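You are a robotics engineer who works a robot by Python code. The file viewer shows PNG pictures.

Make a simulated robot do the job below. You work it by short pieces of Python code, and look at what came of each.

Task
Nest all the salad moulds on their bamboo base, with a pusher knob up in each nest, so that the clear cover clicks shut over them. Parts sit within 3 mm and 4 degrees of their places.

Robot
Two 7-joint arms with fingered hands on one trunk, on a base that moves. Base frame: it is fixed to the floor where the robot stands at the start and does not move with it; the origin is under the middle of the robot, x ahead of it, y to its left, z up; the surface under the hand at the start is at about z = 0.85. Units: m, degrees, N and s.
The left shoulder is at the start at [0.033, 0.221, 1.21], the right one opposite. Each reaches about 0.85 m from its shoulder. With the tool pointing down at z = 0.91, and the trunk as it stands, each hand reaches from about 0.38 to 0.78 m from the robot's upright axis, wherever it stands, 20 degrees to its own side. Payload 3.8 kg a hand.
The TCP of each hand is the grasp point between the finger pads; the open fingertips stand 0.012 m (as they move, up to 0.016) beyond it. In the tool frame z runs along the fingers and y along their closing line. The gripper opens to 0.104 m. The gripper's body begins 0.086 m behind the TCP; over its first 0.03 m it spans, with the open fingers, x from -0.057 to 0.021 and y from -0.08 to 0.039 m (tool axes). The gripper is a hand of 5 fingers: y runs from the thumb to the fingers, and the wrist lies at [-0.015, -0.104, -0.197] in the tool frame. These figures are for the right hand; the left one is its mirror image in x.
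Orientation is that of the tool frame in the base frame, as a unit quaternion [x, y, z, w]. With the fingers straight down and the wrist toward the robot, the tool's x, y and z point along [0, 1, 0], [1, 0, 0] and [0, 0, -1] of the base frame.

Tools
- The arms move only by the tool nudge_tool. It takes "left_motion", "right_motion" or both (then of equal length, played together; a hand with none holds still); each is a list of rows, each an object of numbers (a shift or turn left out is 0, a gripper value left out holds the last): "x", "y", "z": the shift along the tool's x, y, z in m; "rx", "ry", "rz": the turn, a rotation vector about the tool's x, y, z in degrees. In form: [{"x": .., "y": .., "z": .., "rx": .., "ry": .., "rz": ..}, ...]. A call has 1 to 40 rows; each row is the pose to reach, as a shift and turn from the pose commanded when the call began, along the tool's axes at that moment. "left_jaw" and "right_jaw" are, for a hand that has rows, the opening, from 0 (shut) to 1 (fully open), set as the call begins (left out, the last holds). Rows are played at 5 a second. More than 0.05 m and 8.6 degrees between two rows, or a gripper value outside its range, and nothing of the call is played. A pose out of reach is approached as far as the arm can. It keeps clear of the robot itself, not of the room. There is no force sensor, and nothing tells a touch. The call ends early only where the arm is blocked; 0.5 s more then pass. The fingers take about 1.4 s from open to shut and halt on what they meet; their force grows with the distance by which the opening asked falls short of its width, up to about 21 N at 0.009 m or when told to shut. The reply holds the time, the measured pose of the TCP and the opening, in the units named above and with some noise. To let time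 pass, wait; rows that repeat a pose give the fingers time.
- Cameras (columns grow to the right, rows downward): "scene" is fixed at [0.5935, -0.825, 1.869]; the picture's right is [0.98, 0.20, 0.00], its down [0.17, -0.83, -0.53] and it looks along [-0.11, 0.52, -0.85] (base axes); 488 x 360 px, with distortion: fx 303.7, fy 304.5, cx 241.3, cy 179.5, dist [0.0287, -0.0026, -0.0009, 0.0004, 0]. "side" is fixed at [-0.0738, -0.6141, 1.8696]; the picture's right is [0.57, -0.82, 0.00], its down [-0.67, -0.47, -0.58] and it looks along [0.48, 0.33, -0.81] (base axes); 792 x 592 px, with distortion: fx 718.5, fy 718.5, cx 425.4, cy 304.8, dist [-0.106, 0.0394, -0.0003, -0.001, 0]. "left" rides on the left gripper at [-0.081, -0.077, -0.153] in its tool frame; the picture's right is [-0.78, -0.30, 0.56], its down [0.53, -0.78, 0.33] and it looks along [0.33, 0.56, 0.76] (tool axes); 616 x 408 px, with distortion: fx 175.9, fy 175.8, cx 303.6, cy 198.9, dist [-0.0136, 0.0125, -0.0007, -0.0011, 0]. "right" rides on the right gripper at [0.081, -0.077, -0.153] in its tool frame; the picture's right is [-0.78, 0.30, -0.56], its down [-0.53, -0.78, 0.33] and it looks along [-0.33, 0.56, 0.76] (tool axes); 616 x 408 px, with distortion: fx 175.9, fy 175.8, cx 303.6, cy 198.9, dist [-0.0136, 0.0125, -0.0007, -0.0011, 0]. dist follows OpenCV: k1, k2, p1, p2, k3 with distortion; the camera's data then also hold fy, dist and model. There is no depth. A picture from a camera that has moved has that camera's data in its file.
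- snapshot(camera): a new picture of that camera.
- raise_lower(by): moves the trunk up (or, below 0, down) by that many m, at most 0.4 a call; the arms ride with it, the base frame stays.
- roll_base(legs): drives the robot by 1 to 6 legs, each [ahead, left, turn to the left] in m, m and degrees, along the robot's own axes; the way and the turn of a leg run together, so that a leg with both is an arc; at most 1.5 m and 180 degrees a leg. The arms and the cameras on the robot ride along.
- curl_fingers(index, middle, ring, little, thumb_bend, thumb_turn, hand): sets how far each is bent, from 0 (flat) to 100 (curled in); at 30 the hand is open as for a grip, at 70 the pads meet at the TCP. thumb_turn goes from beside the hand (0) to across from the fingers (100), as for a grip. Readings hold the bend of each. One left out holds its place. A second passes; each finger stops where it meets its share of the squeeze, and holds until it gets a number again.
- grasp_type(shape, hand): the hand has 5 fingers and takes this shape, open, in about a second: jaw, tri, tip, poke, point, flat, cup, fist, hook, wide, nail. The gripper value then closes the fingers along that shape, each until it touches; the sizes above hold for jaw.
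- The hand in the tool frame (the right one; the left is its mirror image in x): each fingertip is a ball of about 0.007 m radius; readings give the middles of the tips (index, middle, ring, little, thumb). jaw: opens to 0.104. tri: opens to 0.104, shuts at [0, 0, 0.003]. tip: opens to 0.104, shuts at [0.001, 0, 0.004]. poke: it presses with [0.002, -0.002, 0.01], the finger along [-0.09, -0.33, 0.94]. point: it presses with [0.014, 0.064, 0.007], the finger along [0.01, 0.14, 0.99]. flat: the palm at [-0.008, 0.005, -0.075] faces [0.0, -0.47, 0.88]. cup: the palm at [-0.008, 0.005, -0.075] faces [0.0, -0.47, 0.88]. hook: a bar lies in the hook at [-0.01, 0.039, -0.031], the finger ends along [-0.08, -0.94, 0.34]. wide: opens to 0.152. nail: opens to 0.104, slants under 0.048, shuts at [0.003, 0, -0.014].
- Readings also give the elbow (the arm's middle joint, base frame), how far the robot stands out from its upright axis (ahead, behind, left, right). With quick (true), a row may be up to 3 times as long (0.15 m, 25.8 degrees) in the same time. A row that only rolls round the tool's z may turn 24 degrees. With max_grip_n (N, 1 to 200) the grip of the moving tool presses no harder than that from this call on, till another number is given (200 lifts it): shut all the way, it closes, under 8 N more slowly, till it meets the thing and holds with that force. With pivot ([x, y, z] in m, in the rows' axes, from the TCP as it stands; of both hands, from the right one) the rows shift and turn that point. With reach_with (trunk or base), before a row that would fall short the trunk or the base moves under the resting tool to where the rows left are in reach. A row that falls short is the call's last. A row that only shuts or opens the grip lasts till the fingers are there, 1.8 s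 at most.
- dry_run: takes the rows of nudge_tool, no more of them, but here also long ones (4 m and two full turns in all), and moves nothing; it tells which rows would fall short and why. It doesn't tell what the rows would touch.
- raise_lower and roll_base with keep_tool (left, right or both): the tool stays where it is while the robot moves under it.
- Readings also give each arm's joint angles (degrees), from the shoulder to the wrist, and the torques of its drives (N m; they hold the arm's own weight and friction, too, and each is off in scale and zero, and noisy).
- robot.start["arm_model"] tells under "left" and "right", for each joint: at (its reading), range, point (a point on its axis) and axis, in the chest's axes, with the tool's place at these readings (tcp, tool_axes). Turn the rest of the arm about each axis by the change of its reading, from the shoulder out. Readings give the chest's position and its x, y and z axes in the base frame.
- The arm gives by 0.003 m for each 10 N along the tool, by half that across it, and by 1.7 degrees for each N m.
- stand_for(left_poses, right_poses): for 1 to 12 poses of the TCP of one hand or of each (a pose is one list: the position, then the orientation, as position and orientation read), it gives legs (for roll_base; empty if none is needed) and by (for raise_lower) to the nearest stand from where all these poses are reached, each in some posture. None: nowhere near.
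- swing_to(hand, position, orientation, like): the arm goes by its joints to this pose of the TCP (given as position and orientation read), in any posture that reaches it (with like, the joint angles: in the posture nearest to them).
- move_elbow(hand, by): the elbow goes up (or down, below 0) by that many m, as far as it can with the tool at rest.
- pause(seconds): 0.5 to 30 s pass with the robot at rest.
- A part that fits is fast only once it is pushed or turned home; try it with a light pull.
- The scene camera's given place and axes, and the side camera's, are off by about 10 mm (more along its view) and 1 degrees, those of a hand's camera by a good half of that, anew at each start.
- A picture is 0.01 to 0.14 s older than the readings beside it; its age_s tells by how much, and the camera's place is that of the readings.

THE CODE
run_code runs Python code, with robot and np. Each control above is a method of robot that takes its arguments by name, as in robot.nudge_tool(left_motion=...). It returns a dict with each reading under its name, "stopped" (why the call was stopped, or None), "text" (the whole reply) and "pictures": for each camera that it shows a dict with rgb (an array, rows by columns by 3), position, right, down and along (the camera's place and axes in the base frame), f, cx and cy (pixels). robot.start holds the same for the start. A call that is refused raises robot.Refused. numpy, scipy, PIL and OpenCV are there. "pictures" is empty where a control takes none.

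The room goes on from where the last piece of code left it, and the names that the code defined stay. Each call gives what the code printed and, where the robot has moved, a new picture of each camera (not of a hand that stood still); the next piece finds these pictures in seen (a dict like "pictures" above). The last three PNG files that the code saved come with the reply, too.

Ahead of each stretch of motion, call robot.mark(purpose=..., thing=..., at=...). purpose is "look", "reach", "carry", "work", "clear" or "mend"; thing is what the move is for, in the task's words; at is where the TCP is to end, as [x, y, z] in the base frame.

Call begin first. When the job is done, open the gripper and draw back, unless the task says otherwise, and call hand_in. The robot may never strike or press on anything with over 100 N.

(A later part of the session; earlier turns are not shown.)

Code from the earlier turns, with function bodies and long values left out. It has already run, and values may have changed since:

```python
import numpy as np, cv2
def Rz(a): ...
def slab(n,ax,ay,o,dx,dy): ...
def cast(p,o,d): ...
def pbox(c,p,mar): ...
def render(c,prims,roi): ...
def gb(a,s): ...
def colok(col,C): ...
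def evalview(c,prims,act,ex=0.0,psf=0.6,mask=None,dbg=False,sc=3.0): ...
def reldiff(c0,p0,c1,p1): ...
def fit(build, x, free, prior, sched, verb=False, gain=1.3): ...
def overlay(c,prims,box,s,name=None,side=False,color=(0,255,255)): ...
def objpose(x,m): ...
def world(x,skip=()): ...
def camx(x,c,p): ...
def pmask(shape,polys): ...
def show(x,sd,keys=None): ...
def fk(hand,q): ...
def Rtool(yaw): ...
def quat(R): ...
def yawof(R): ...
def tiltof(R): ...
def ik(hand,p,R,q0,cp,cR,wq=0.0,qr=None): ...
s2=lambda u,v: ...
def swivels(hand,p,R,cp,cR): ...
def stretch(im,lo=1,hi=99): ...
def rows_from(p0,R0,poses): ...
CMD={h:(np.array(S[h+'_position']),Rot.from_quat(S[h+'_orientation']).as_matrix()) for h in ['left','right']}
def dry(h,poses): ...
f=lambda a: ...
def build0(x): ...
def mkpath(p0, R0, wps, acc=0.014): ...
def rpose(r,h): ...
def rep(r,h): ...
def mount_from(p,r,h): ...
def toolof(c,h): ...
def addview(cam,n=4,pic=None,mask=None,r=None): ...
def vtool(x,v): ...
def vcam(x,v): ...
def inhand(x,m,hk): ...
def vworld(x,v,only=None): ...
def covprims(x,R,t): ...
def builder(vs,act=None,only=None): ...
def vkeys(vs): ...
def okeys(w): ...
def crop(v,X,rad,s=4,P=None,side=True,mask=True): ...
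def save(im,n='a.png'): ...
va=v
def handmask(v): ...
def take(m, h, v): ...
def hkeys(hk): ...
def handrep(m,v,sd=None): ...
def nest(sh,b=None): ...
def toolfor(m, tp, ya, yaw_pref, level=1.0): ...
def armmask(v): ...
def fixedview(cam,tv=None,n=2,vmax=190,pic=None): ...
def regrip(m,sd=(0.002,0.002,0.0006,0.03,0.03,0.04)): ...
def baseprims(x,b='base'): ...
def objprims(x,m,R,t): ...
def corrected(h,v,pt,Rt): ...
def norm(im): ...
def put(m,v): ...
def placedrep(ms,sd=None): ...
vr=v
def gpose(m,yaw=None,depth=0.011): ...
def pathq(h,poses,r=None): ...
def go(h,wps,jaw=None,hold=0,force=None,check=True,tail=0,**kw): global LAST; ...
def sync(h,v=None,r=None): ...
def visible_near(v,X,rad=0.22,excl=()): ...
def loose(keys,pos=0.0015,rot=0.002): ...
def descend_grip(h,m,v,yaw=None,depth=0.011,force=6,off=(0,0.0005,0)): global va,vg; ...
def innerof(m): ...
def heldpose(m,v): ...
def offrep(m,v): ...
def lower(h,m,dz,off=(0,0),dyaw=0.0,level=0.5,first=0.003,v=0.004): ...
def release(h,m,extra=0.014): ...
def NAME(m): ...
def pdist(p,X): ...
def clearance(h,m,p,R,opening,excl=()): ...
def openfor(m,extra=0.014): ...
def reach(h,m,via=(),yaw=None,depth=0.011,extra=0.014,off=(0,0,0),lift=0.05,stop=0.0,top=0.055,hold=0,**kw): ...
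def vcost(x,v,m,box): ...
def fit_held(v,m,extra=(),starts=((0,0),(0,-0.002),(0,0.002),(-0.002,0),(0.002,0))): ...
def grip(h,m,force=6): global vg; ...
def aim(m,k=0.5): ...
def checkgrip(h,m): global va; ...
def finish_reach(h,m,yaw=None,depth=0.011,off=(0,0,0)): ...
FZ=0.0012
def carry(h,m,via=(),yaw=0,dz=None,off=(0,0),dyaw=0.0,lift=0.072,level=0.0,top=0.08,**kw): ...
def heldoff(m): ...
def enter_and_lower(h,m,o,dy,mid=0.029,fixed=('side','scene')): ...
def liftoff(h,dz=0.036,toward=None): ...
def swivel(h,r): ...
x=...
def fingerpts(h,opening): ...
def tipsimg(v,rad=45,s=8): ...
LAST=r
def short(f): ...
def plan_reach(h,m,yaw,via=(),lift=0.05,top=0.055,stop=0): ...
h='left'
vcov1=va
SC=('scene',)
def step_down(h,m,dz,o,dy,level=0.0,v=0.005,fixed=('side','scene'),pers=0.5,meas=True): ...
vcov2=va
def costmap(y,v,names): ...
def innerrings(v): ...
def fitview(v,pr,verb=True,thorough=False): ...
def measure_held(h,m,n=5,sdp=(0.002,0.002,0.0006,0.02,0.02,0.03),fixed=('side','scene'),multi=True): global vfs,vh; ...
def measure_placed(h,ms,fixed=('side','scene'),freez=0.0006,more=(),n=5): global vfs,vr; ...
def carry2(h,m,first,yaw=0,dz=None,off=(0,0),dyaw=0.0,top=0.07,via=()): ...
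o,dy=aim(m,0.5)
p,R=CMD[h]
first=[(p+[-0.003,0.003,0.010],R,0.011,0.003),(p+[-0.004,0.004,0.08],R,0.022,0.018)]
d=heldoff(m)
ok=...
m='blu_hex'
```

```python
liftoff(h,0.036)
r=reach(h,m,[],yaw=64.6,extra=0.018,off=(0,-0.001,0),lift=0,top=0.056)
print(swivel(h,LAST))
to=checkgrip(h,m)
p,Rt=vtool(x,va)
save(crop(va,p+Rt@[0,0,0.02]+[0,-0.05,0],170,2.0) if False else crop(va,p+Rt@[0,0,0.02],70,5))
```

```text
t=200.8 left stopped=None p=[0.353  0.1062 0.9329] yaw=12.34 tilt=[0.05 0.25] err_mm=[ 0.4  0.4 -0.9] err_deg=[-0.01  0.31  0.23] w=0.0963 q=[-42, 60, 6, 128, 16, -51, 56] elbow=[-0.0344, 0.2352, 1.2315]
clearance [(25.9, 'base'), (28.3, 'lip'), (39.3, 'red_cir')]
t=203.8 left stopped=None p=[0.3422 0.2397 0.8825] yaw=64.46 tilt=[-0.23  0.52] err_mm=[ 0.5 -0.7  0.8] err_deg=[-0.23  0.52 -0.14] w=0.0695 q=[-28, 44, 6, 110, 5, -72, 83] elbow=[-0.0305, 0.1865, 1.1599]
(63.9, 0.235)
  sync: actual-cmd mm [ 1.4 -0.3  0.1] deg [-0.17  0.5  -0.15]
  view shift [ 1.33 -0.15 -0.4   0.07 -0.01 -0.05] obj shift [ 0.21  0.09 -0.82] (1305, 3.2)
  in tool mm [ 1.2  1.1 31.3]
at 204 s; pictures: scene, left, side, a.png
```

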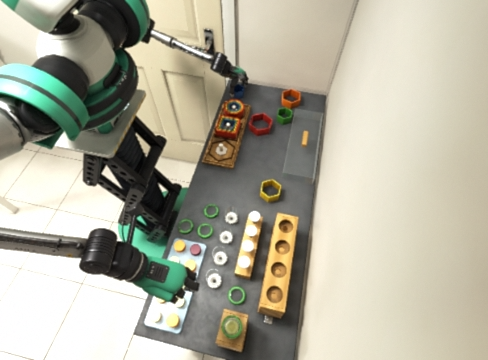

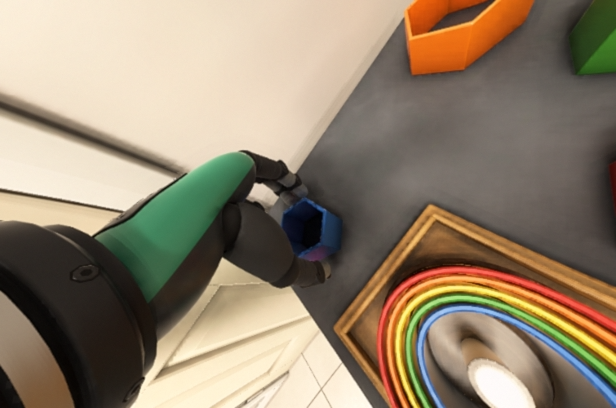

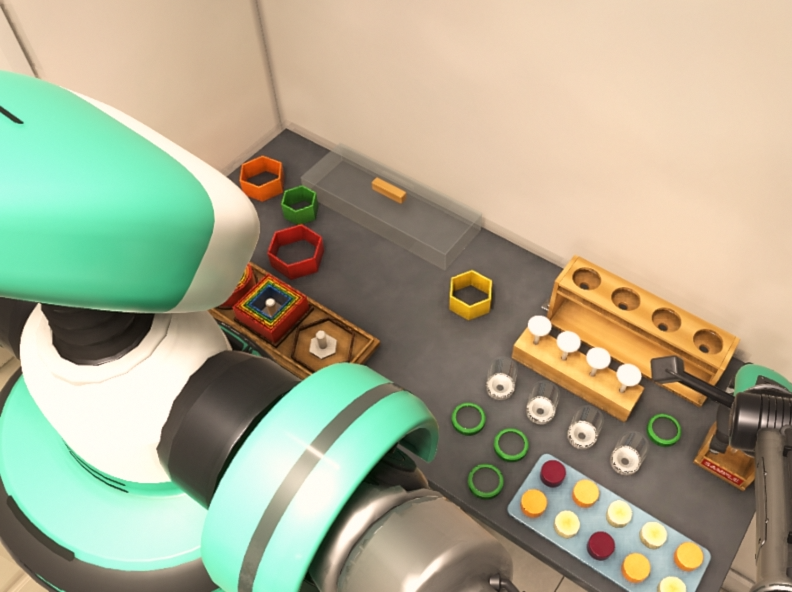

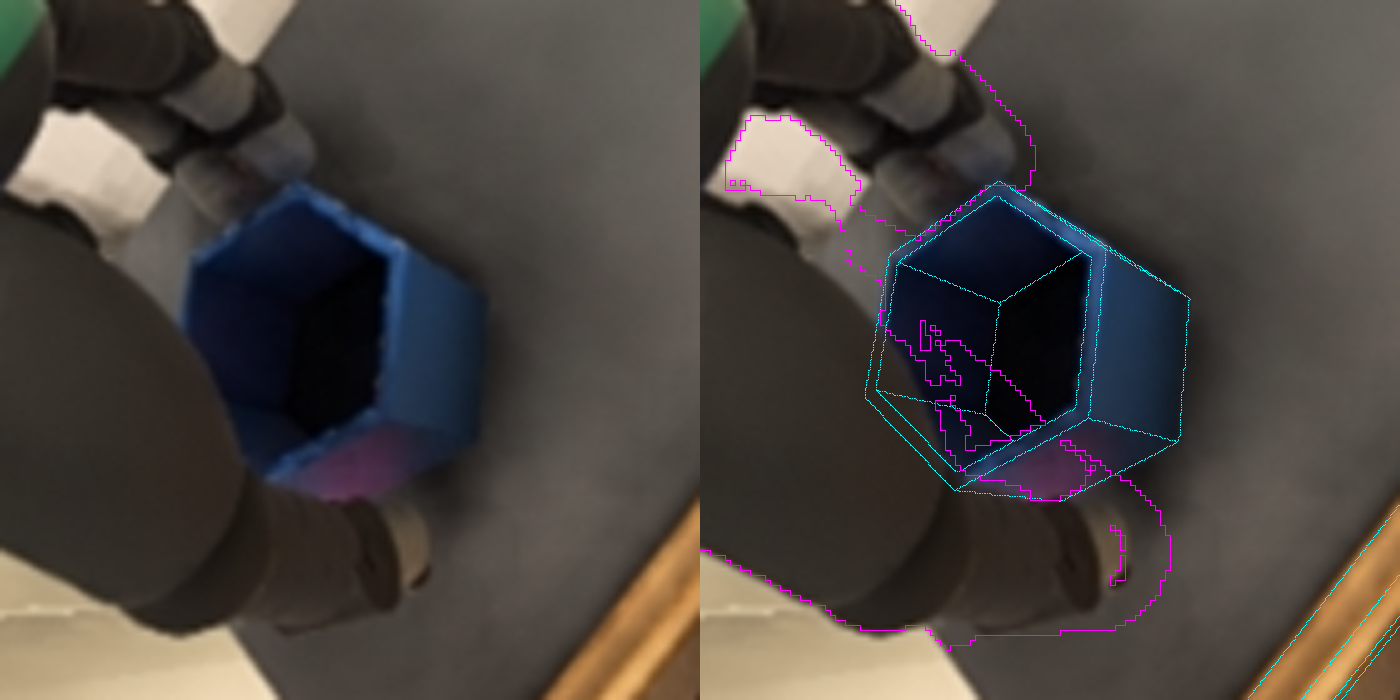

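```python
grip(h,m,6)
o,dy=aim(m,0.45); print(o,dy)
def plan_carry(h,m,via=(),yaw=0,lift=0.076,top=0.066,dz=None):
    N,na=nest(m.split('_')[1])
    if dz is None: dz=0.012 if m.startswith('blu') else x['h']+0.006
    pt,Rt=toolfor(m,N+[0,0,FZ+dz],na,yaw,level=0.0); p,R=CMD[h]
    return mkpath(p,R,[(p+[0,0,lift],R,0.022,0.018)]+list(via)+[(pt+[0,0,top-dz],Rt,0.045,0.008),(pt+[0,0,0.012],Rt,0.012,0.002),(pt,Rt,0.006,0)])
P=plan_carry(h,m); print(dry(h,P)); print(np.round(pathq(h,P),2))
```

```text
t=205.1 left stopped=None p=[0.3423 0.2397 0.8823] yaw=64.35 tilt=[-0.35  0.55] err_mm=[ 0.4 -0.7  0.6] err_deg=[-0.34  0.5  -0.22] w=0.0476 q=[-28, 44, 6, 110, 5, -72, 83] elbow=[-0.0305, 0.1865, 1.1599]
   [[-0.0091, 0.0299, 0.0039], [0.0083, 0.0297, 0.0043], [0.0246, -0.0077, -0.0566], [0.0365, -0.0082, -0.0626], [0.0002, -0.0342, 0.003]]
  starts: cost [0, 1, 3, 2, 180, 30, 4, 12, 181] pick 0 spread mm [1.1 0.7]
blu_hex in hand mm [ 1.11  0.4  31.35] rot [-0.43 -0.44 -0.31] | world [0.3423 0.2408 0.8502] yaw 4.03 lean(x,y) [-0.56 -0.13] 
(np.float64(-0.00018231071891656458), np.float64(-0.00015210622950077372)) 1.0877493046119247
every row is in reach
left fingertips at the last pose, as now bent (base frame): [[0.382, -0.116, 0.907], [0.382, -0.099, 0.907], [0.346, -0.082, 0.967], [0.345, -0.07, 0.974], [0.318, -0.107, 0.909]]
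[[-29.41  44.68   6.93 111.14   5.24 -73.2   83.37   0.    -0.03   0.19   1.16]
 [-30.79  45.7    9.48 114.2    7.12 -75.54  82.59   0.    -0.04   0.19   1.17]
 [-32.09  46.67  12.35 117.29   9.18 -78.07  81.66   0.    -0.04   0.2    1.17]
 [-33.44  47.56  14.92 120.91  11.07 -80.47  80.44   0.    -0.04   0.2    1.18]
 [-34.65  48.23  13.3  125.16  10.45 -80.26  79.16   0.    -0.04   0.2    1.18]
 [-34.9   49.18   9.48 128.87   8.85 -79.27  77.96   0.    -0.04   0.2    1.19]
 [-33.89  50.31   4.7  131.9    7.14 -78.49  76.61   0.    -0.04   0.21   1.19]
 [-31.47  51.3   -1.07 134.25   5.38 -77.99  74.89   0.    -0.03   0.21   1.18]
 [-27.72  51.64  -7.67 135.93   3.64 -77.76  72.48   0.    -0.02   0.21   1.18]
 [-23.06  50.95 -14.64 136.95   2.01 -77.75  69.16   0.    -0.01   0.2    1.17]
 [-18.08  49.17 -21.46 137.31   0.62 -77.85  64.99   0.     0.     0.19   1.16]
 [-13.17  46.55 -27.84 137.01  -0.37 -77.97  60.25   0.     0.02   0.18   1.14]
 [ -8.9   43.67 -33.13 136.19  -0.82 -78.03  55.71   0.01   0.03   0.17   1.13]
 [ -6.63  41.63 -36.46 134.63  -1.37 -77.13  53.06   0.     0.04   0.16   1.12]
 [ -7.14  41.29 -37.32 132.5   -2.64 -74.81  53.49   0.     0.03   0.16   1.12]
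 [ -7.59  41.03 -37.87 130.76  -3.64 -72.99  53.97   0.     0.03   0.16   1.12]
 [ -7.95  40.71 -38.39 129.02  -4.59 -71.26  54.43   0.     0.03   0.16   1.12]
 [ -8.13  40.51 -38.69 127.99  -5.12 -70.27  54.69   0.     0.03   0.16   1.12]
 [ -8.26  40.32 -38.92 127.16  -5.55 -69.48  54.91   0.     0.03   0.16   1.12]]
at 205 s; pictures: scene, left, side, a.png
```

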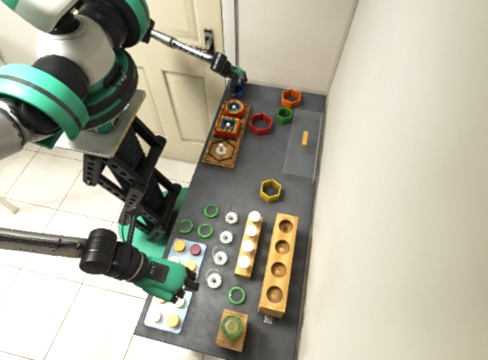

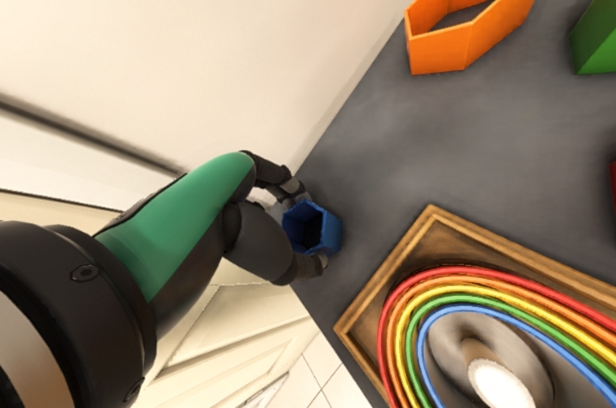

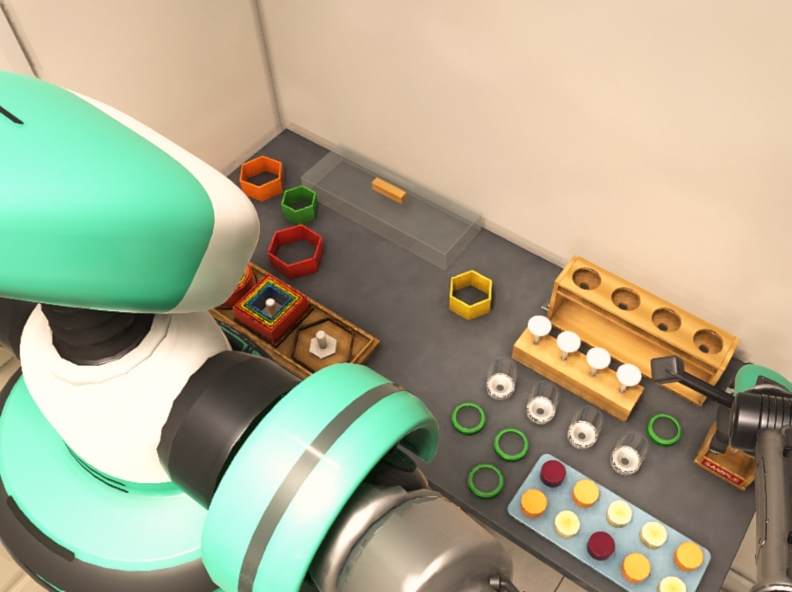

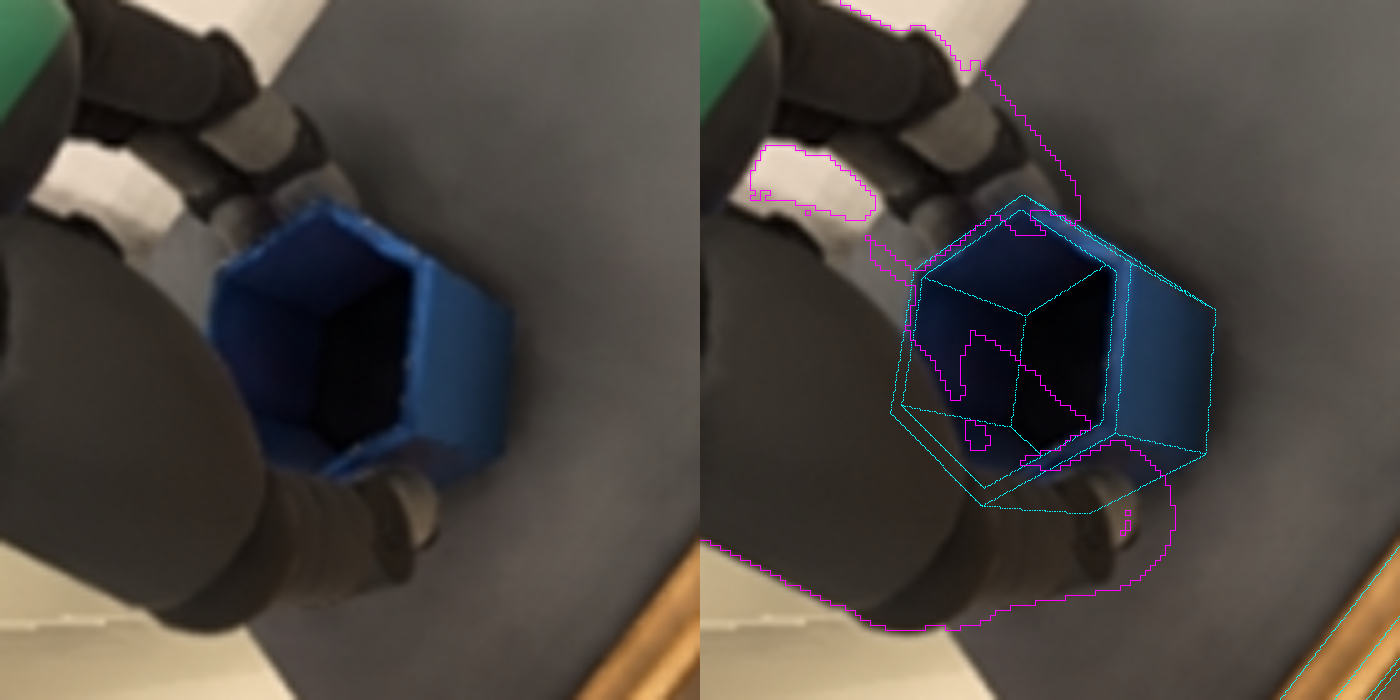

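```python
r=carry(h,m,[],yaw=0,off=o,dyaw=dy,lift=0.078,top=0.064)
print(swivel(h,LAST))
measure_held(h,m)
```

```text
to [ 0.3518 -0.1067  0.9106] 0.65
t=209.2 left stopped=None p=[ 0.3508 -0.1075  0.9111] yaw=0.57 tilt=[-0.16  0.16] err_mm=[-1.  -0.8  0.5] err_deg=[-0.16  0.16 -0.08] w=0.0462 q=[-9, 39, -38, 127, -6, -70, 55] elbow=[0.0244, 0.1512, 1.1188]
(36.3, 0.262)
  view starts cost [3, 0] pick 1 xy mm [(-0.8, 0.5), (-0.8, 0.5)]
  starts: cost [3, 1, 6, 7, 11, 11, 0, 18, 107] pick 6 spread mm [0.4 0.5]
blu_hex in hand mm [ 1.17  0.27 31.35] rot [-0.61 -0.56 -0.21] | world [ 0.3503 -0.1052  0.8793] yaw -59.77 lean(x,y) [-0.95  0.89] sd [0.54 0.72 0.58 0.83 0.67 0.72]
  bottom off nest mm [-2.    0.15 12.04] yaw 1.04 lean [-0.95  0.89]
  sync: actual-cmd mm [-1.4  0.2  0.1] deg [0.07 0.06 0.08]
at 209 s; pictures: scene, left, side, a.png
```

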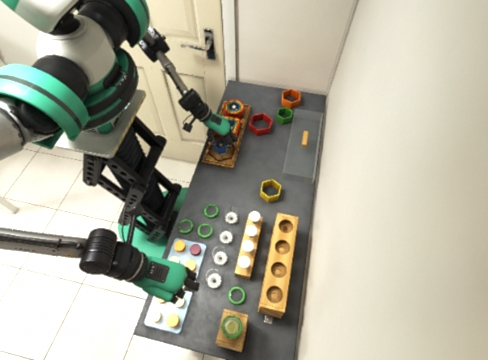

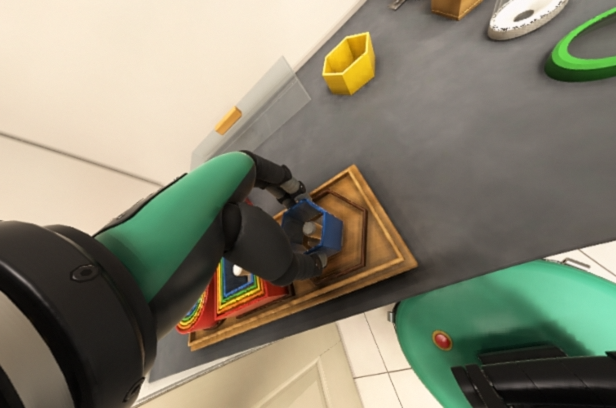

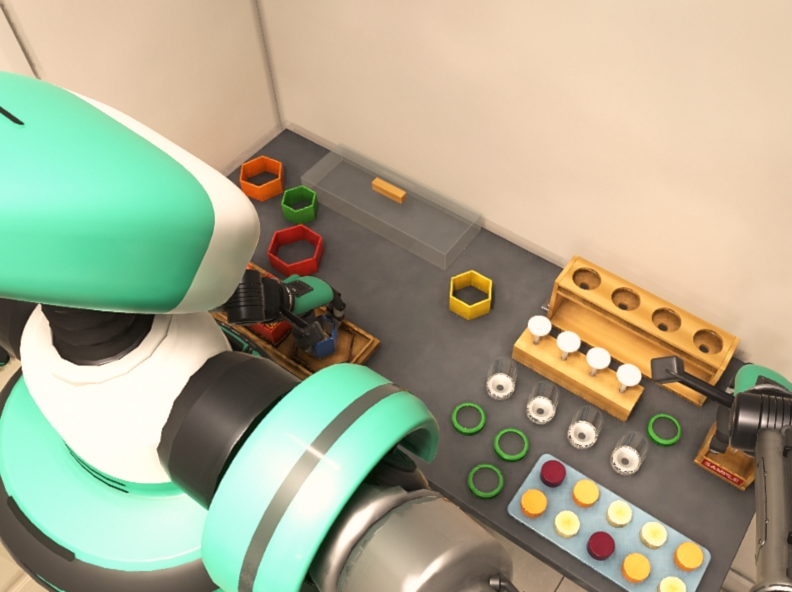

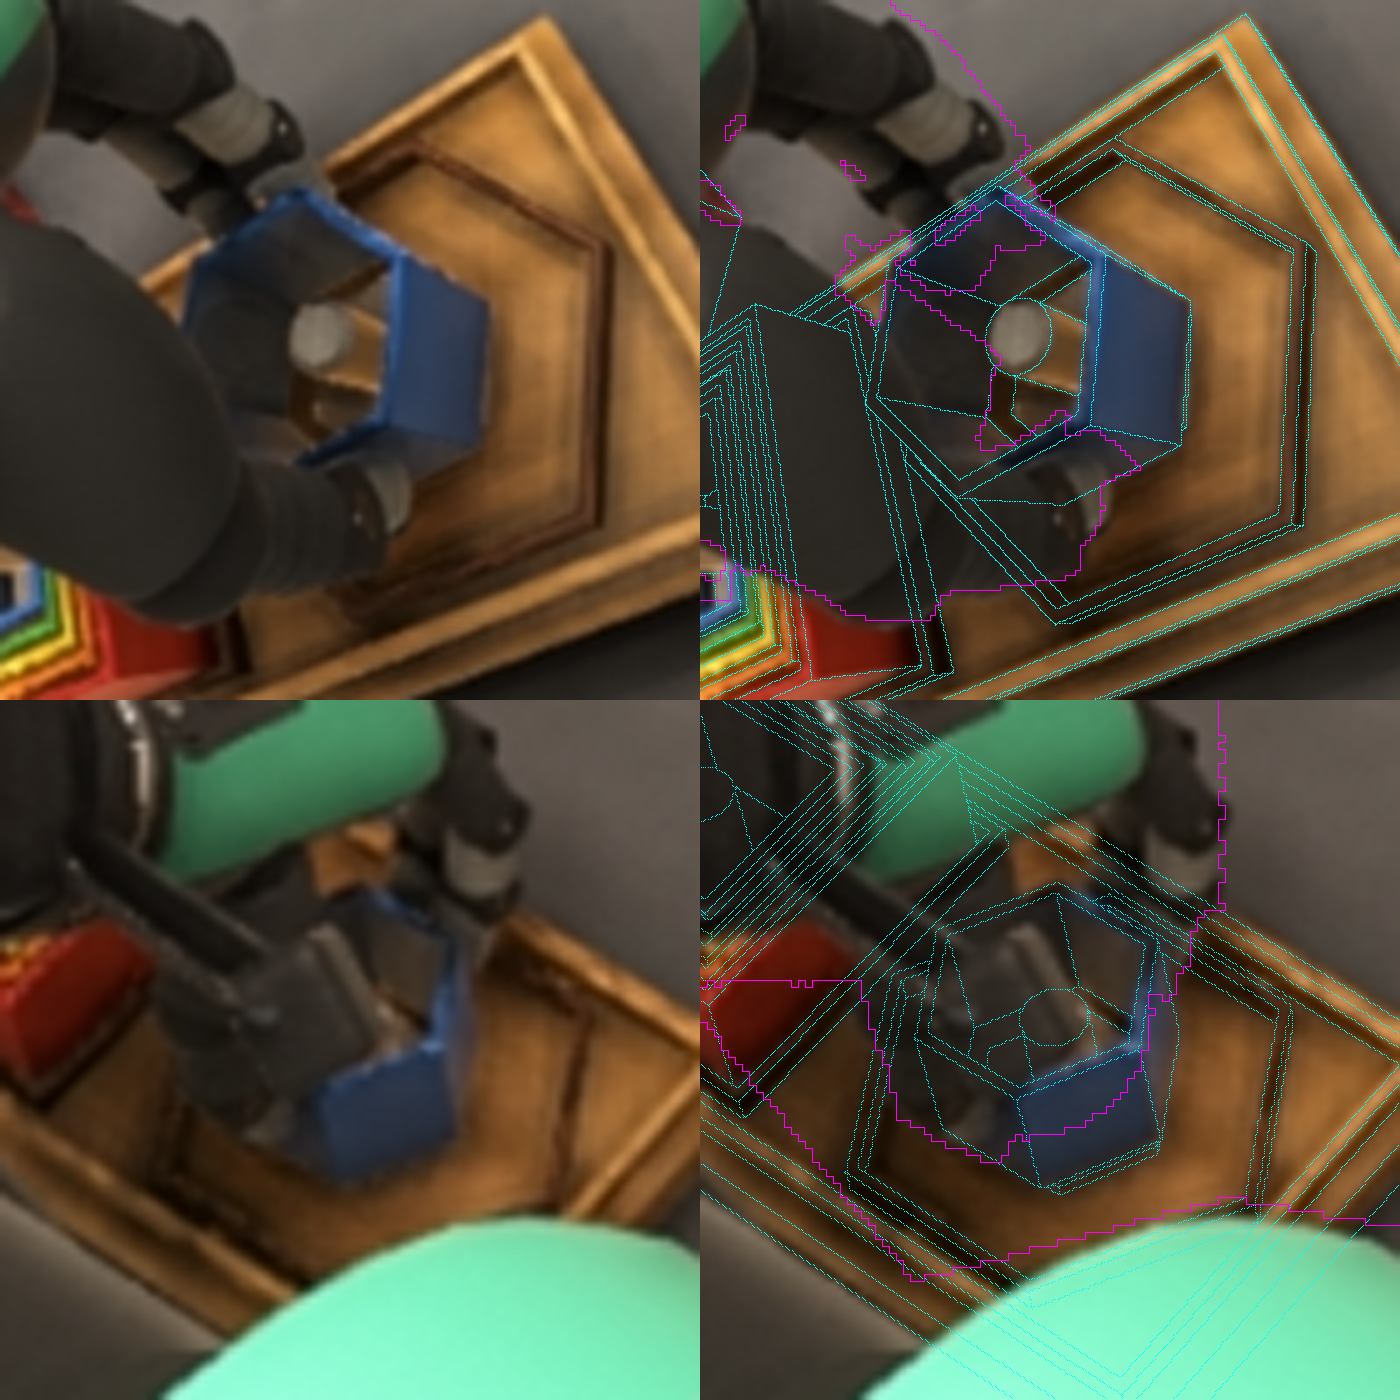

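```python
ok=step_down(h,m,0.0002,(-0.0003,-0.0002),1.0,v=0.004,pers=0.8)
```

```text
residual [-1.42  0.21  0.08] usual [-1.16  0.4   0.82]
  move mm [  1.64  -0.39 -11.84] deg [-0.   -0.   -0.04]
t=210.3 left stopped=None p=[ 0.3564 -0.1079  0.8994] yaw=0.57 tilt=[-0.    0.16] err_mm=[ 3.2 -0.8  0.6] err_deg=[-0.01  0.15 -0.01] w=0.0462 q=[-8, 38, -39, 125, -7, -69, 55] elbow=[0.0256, 0.1465, 1.1151]
  view starts cost [32, 0] pick 1 xy mm [(-1.9, 1.1), (-1.9, 1.1)]
blu_hex in hand mm [ 1.15  0.25 31.47] rot [-0.46 -0.61 -0.24] | world [ 0.3527 -0.1053  0.8674] yaw -59.74 lean(x,y) [-0.89  0.87] sd [0.53 0.68 1.3  0.62 0.64 0.47]
  bottom off nest mm [0.39 0.1  0.14] yaw 1.07 lean [-0.89  0.87]
  sync: actual-cmd mm [-0.6  0.5  0.2] deg [ 0.13 -0.04  0.14]
free [0.39 0.1  0.14]
at 210 s; pictures: scene, left, side, a.png
```

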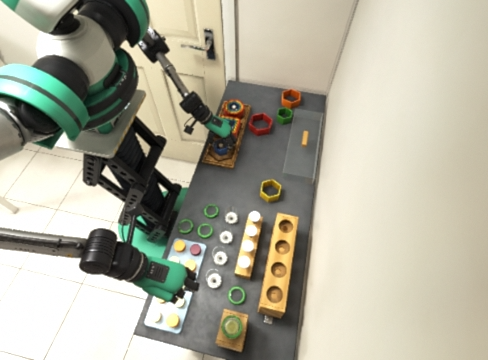

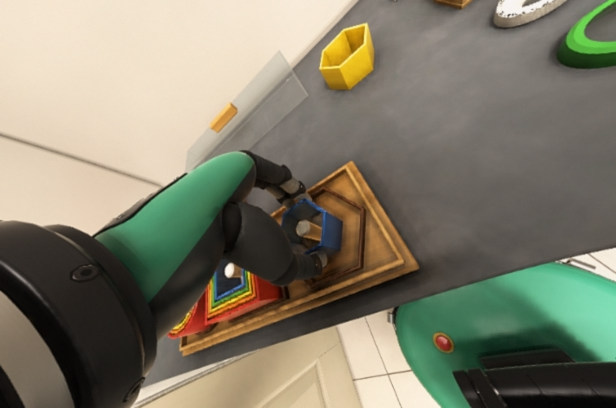

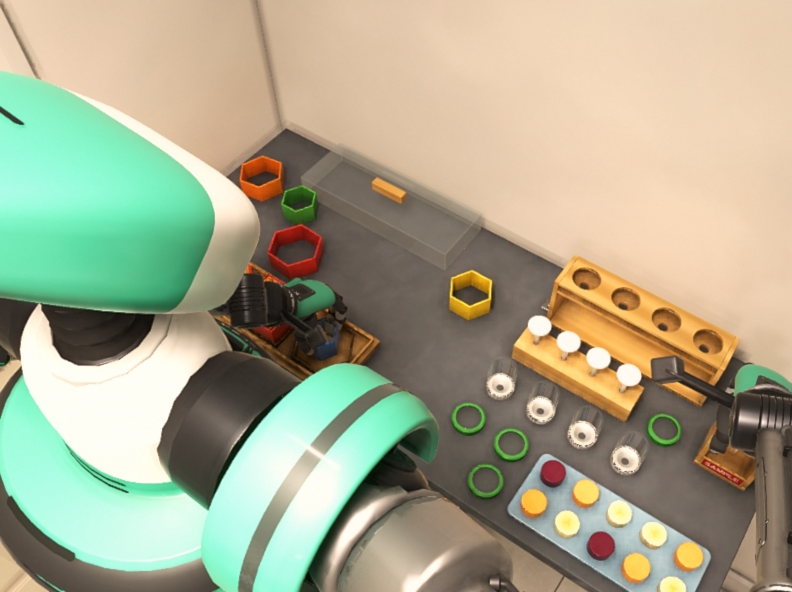

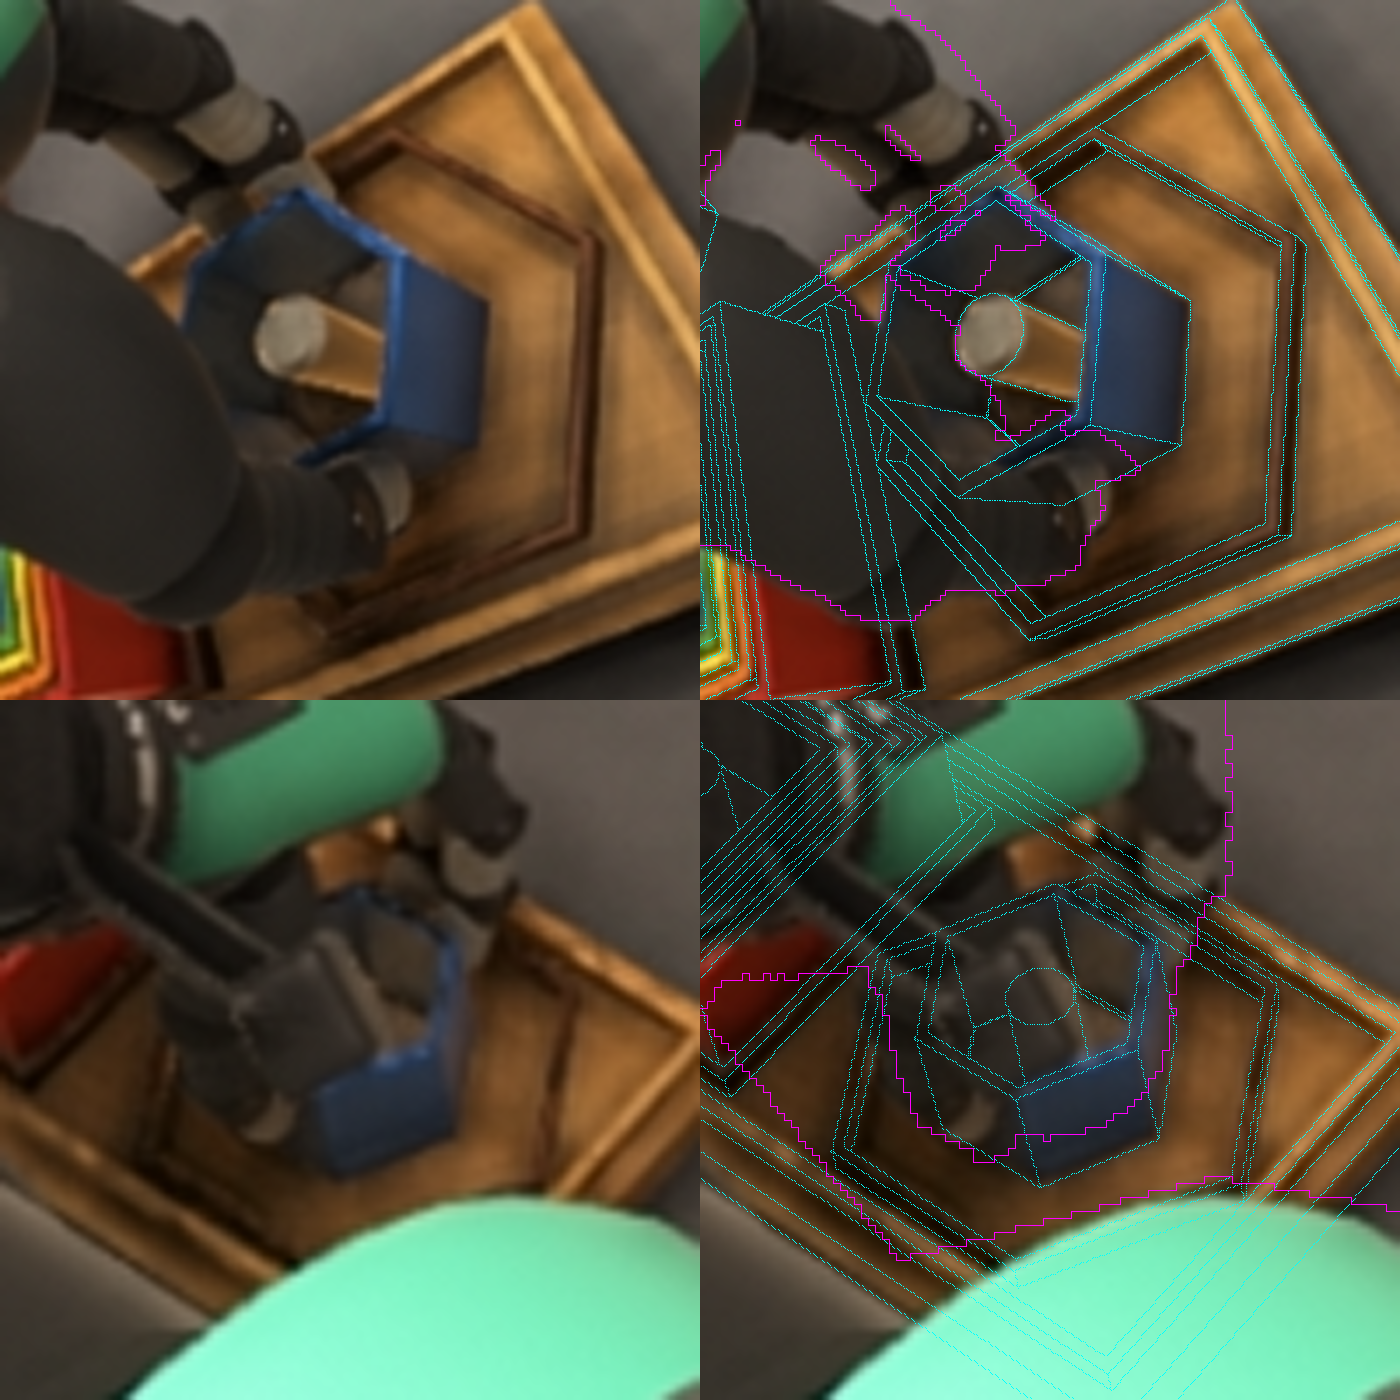

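```python
release(h,m)
measure_placed(h,[m])
sync(h,vr); vprev=vr
m='gre_hex'
for yaw in (-59.7,0.3,60.3,120.3):
    P=plan_reach(h,m,yaw,lift=0.045,top=0.06); Q=pathq(h,P)
    print(yaw,clearance(h,m,*gpose(m,yaw),openfor(m,0.014)),len(P),np.round(Q[-1],2),Q[:,3].max().round(),Q[:,9].max().round(3))
```

```text
t=211.8 left stopped=None p=[ 0.3564 -0.108   0.8997] yaw=0.57 tilt=[-0.    0.16] err_mm=[ 3.3 -0.9  1. ] err_deg=[-0.02  0.14 -0.  ] w=0.0664 q=[-8, 38, -39, 125, -7, -69, 55] elbow=[0.0256, 0.1465, 1.1151]
  view starts cost [63, 0] pick 1 xy mm [(-1.9, 1.1), (-1.8, 1.1)]
  blu_hex off mm (0.23, -0.08) z 1.20 yaw 0.06 sd [0.38 0.24 0.56]
   [[(585, 3.5)], [(20, 1.8)], [(150, 3.6)]]
  sync: actual-cmd mm [-0.6  0.4  0.6] deg [ 0.08 -0.05  0.14]
-59.7 [(-3.2, 'cover'), (27.5, 'ora_hex'), (55.4, 'red_hex')] 15 [ 51.05  31.46 -38.58  22.05  92.15 -66.37 -92.95   0.01   0.26   0.12   1.21] 131.0 0.228
0.3 [(-17.2, 'cover'), (27.1, 'red_hex'), (55.1, 'ora_hex')] 14 [ 22.82  42.28 -28.78  71.56  41.29 -43.08  10.82   0.     0.15   0.17   1.16] 131.0 0.197
60.3 [(6.4, 'cover'), (6.8, 'ora_hex'), (12.7, 'red_hex')] 15 [ 26.14  22.54 -20.11  67.25  -7.1  -74.86  74.29   0.     0.19   0.08   1.12] 130.0 0.154
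120.3 [(3.1, 'cover'), (21.8, 'ora_hex'), (63.4, 'red_hex')] 23 [ 62.93   5.19  -9.03  11.66 -21.64 -84.37 123.65 127.36   0.31   0.     1.25] 131.0 0.153
at 212 s; pictures: scene, left, side, b.png
```

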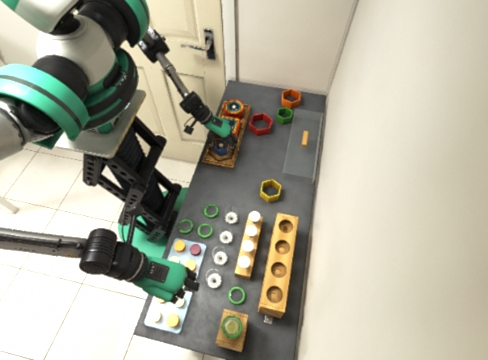

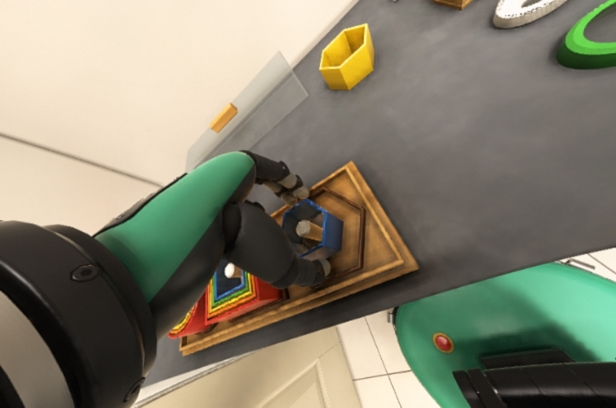

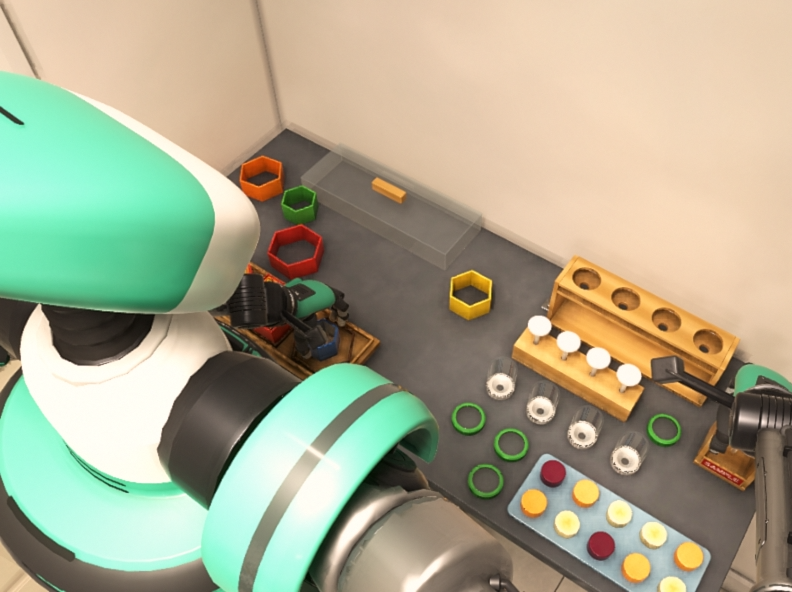

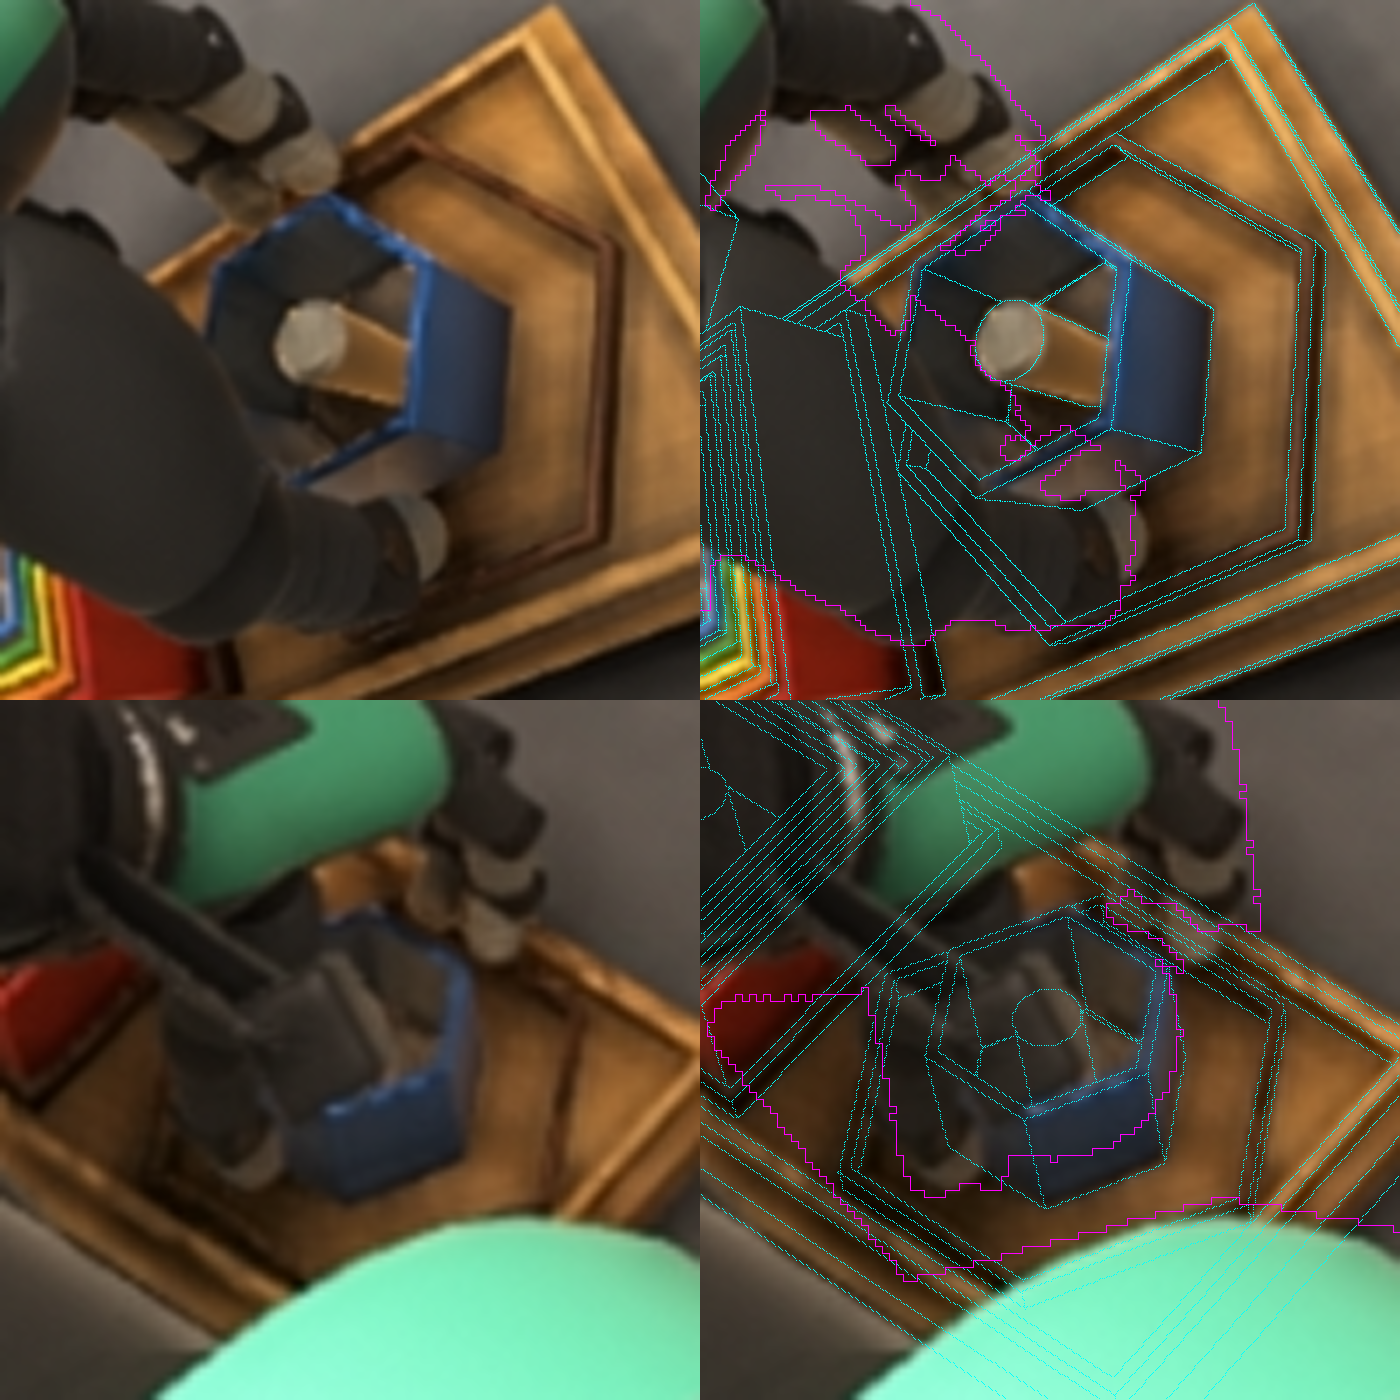

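```python
print({k:round(float(x[k]),5) for k in ['cov.x','cov.y','cov.a','cov.z','hx','hy','hh','hz','zt']})
print(short(covprims)); print([a for a in dir(vcam(x,vcov1)) if not a.startswith('_')])
c=vcam(x,vcov1)
im=c.rgb
def big(im,box,s):
    x0,y0,x1,y1=box
    return cv2.resize(np.ascontiguousarray(im[y0:y1,x0:x1]).astype(np.float32),None,fx=s,fy=s,interpolation=cv2.INTER_CUBIC).clip(0,255).astype(np.uint8)
save(big(im,(220,20,616,408),3.5),'a.png')
c2=vcam(x,vcov2)
save(big(c2.rgb,(180,0,500,200),4.5),'b.png')
vs_=addview('side',6); c3=vcam(x,vs_)
save(big(c3.rgb,(280,130,500,285),6.5),'c.png')
```

```text
{'cov.x': 0.67461, 'cov.y': -0.00682, 'cov.a': -0.01481, 'cov.z': 0.0, 'hx': 0.00878, 'hy': 0.03443, 'hh': 0.01666, 'hz': 0.04779, 'zt': 0.85043}
prim + NULL 'handle' 4 R, t R None None <SLICE 2> 2 <TUPLE 2> <B_SUBSCR > x 'hz' <B_SUBSCR > <B_OP *> <B_OP +> x 'hx' <B_SUBSCR > x 'hy' <B_SUBSCR > <TUPLE 2> 0 x 'hh' <B_SUBSCR > 'wood' 2 <CALL 9> <LIST 1> <RETURN_VALUE >
['R', 'apply', 'cx', 'cy', 'fx', 'fy', 'k', 'mod', 'onz', 'p', 'proj', 'ray', 'rgb', 't']
at 212 s; pictures: a.png, b.png, c.png
```

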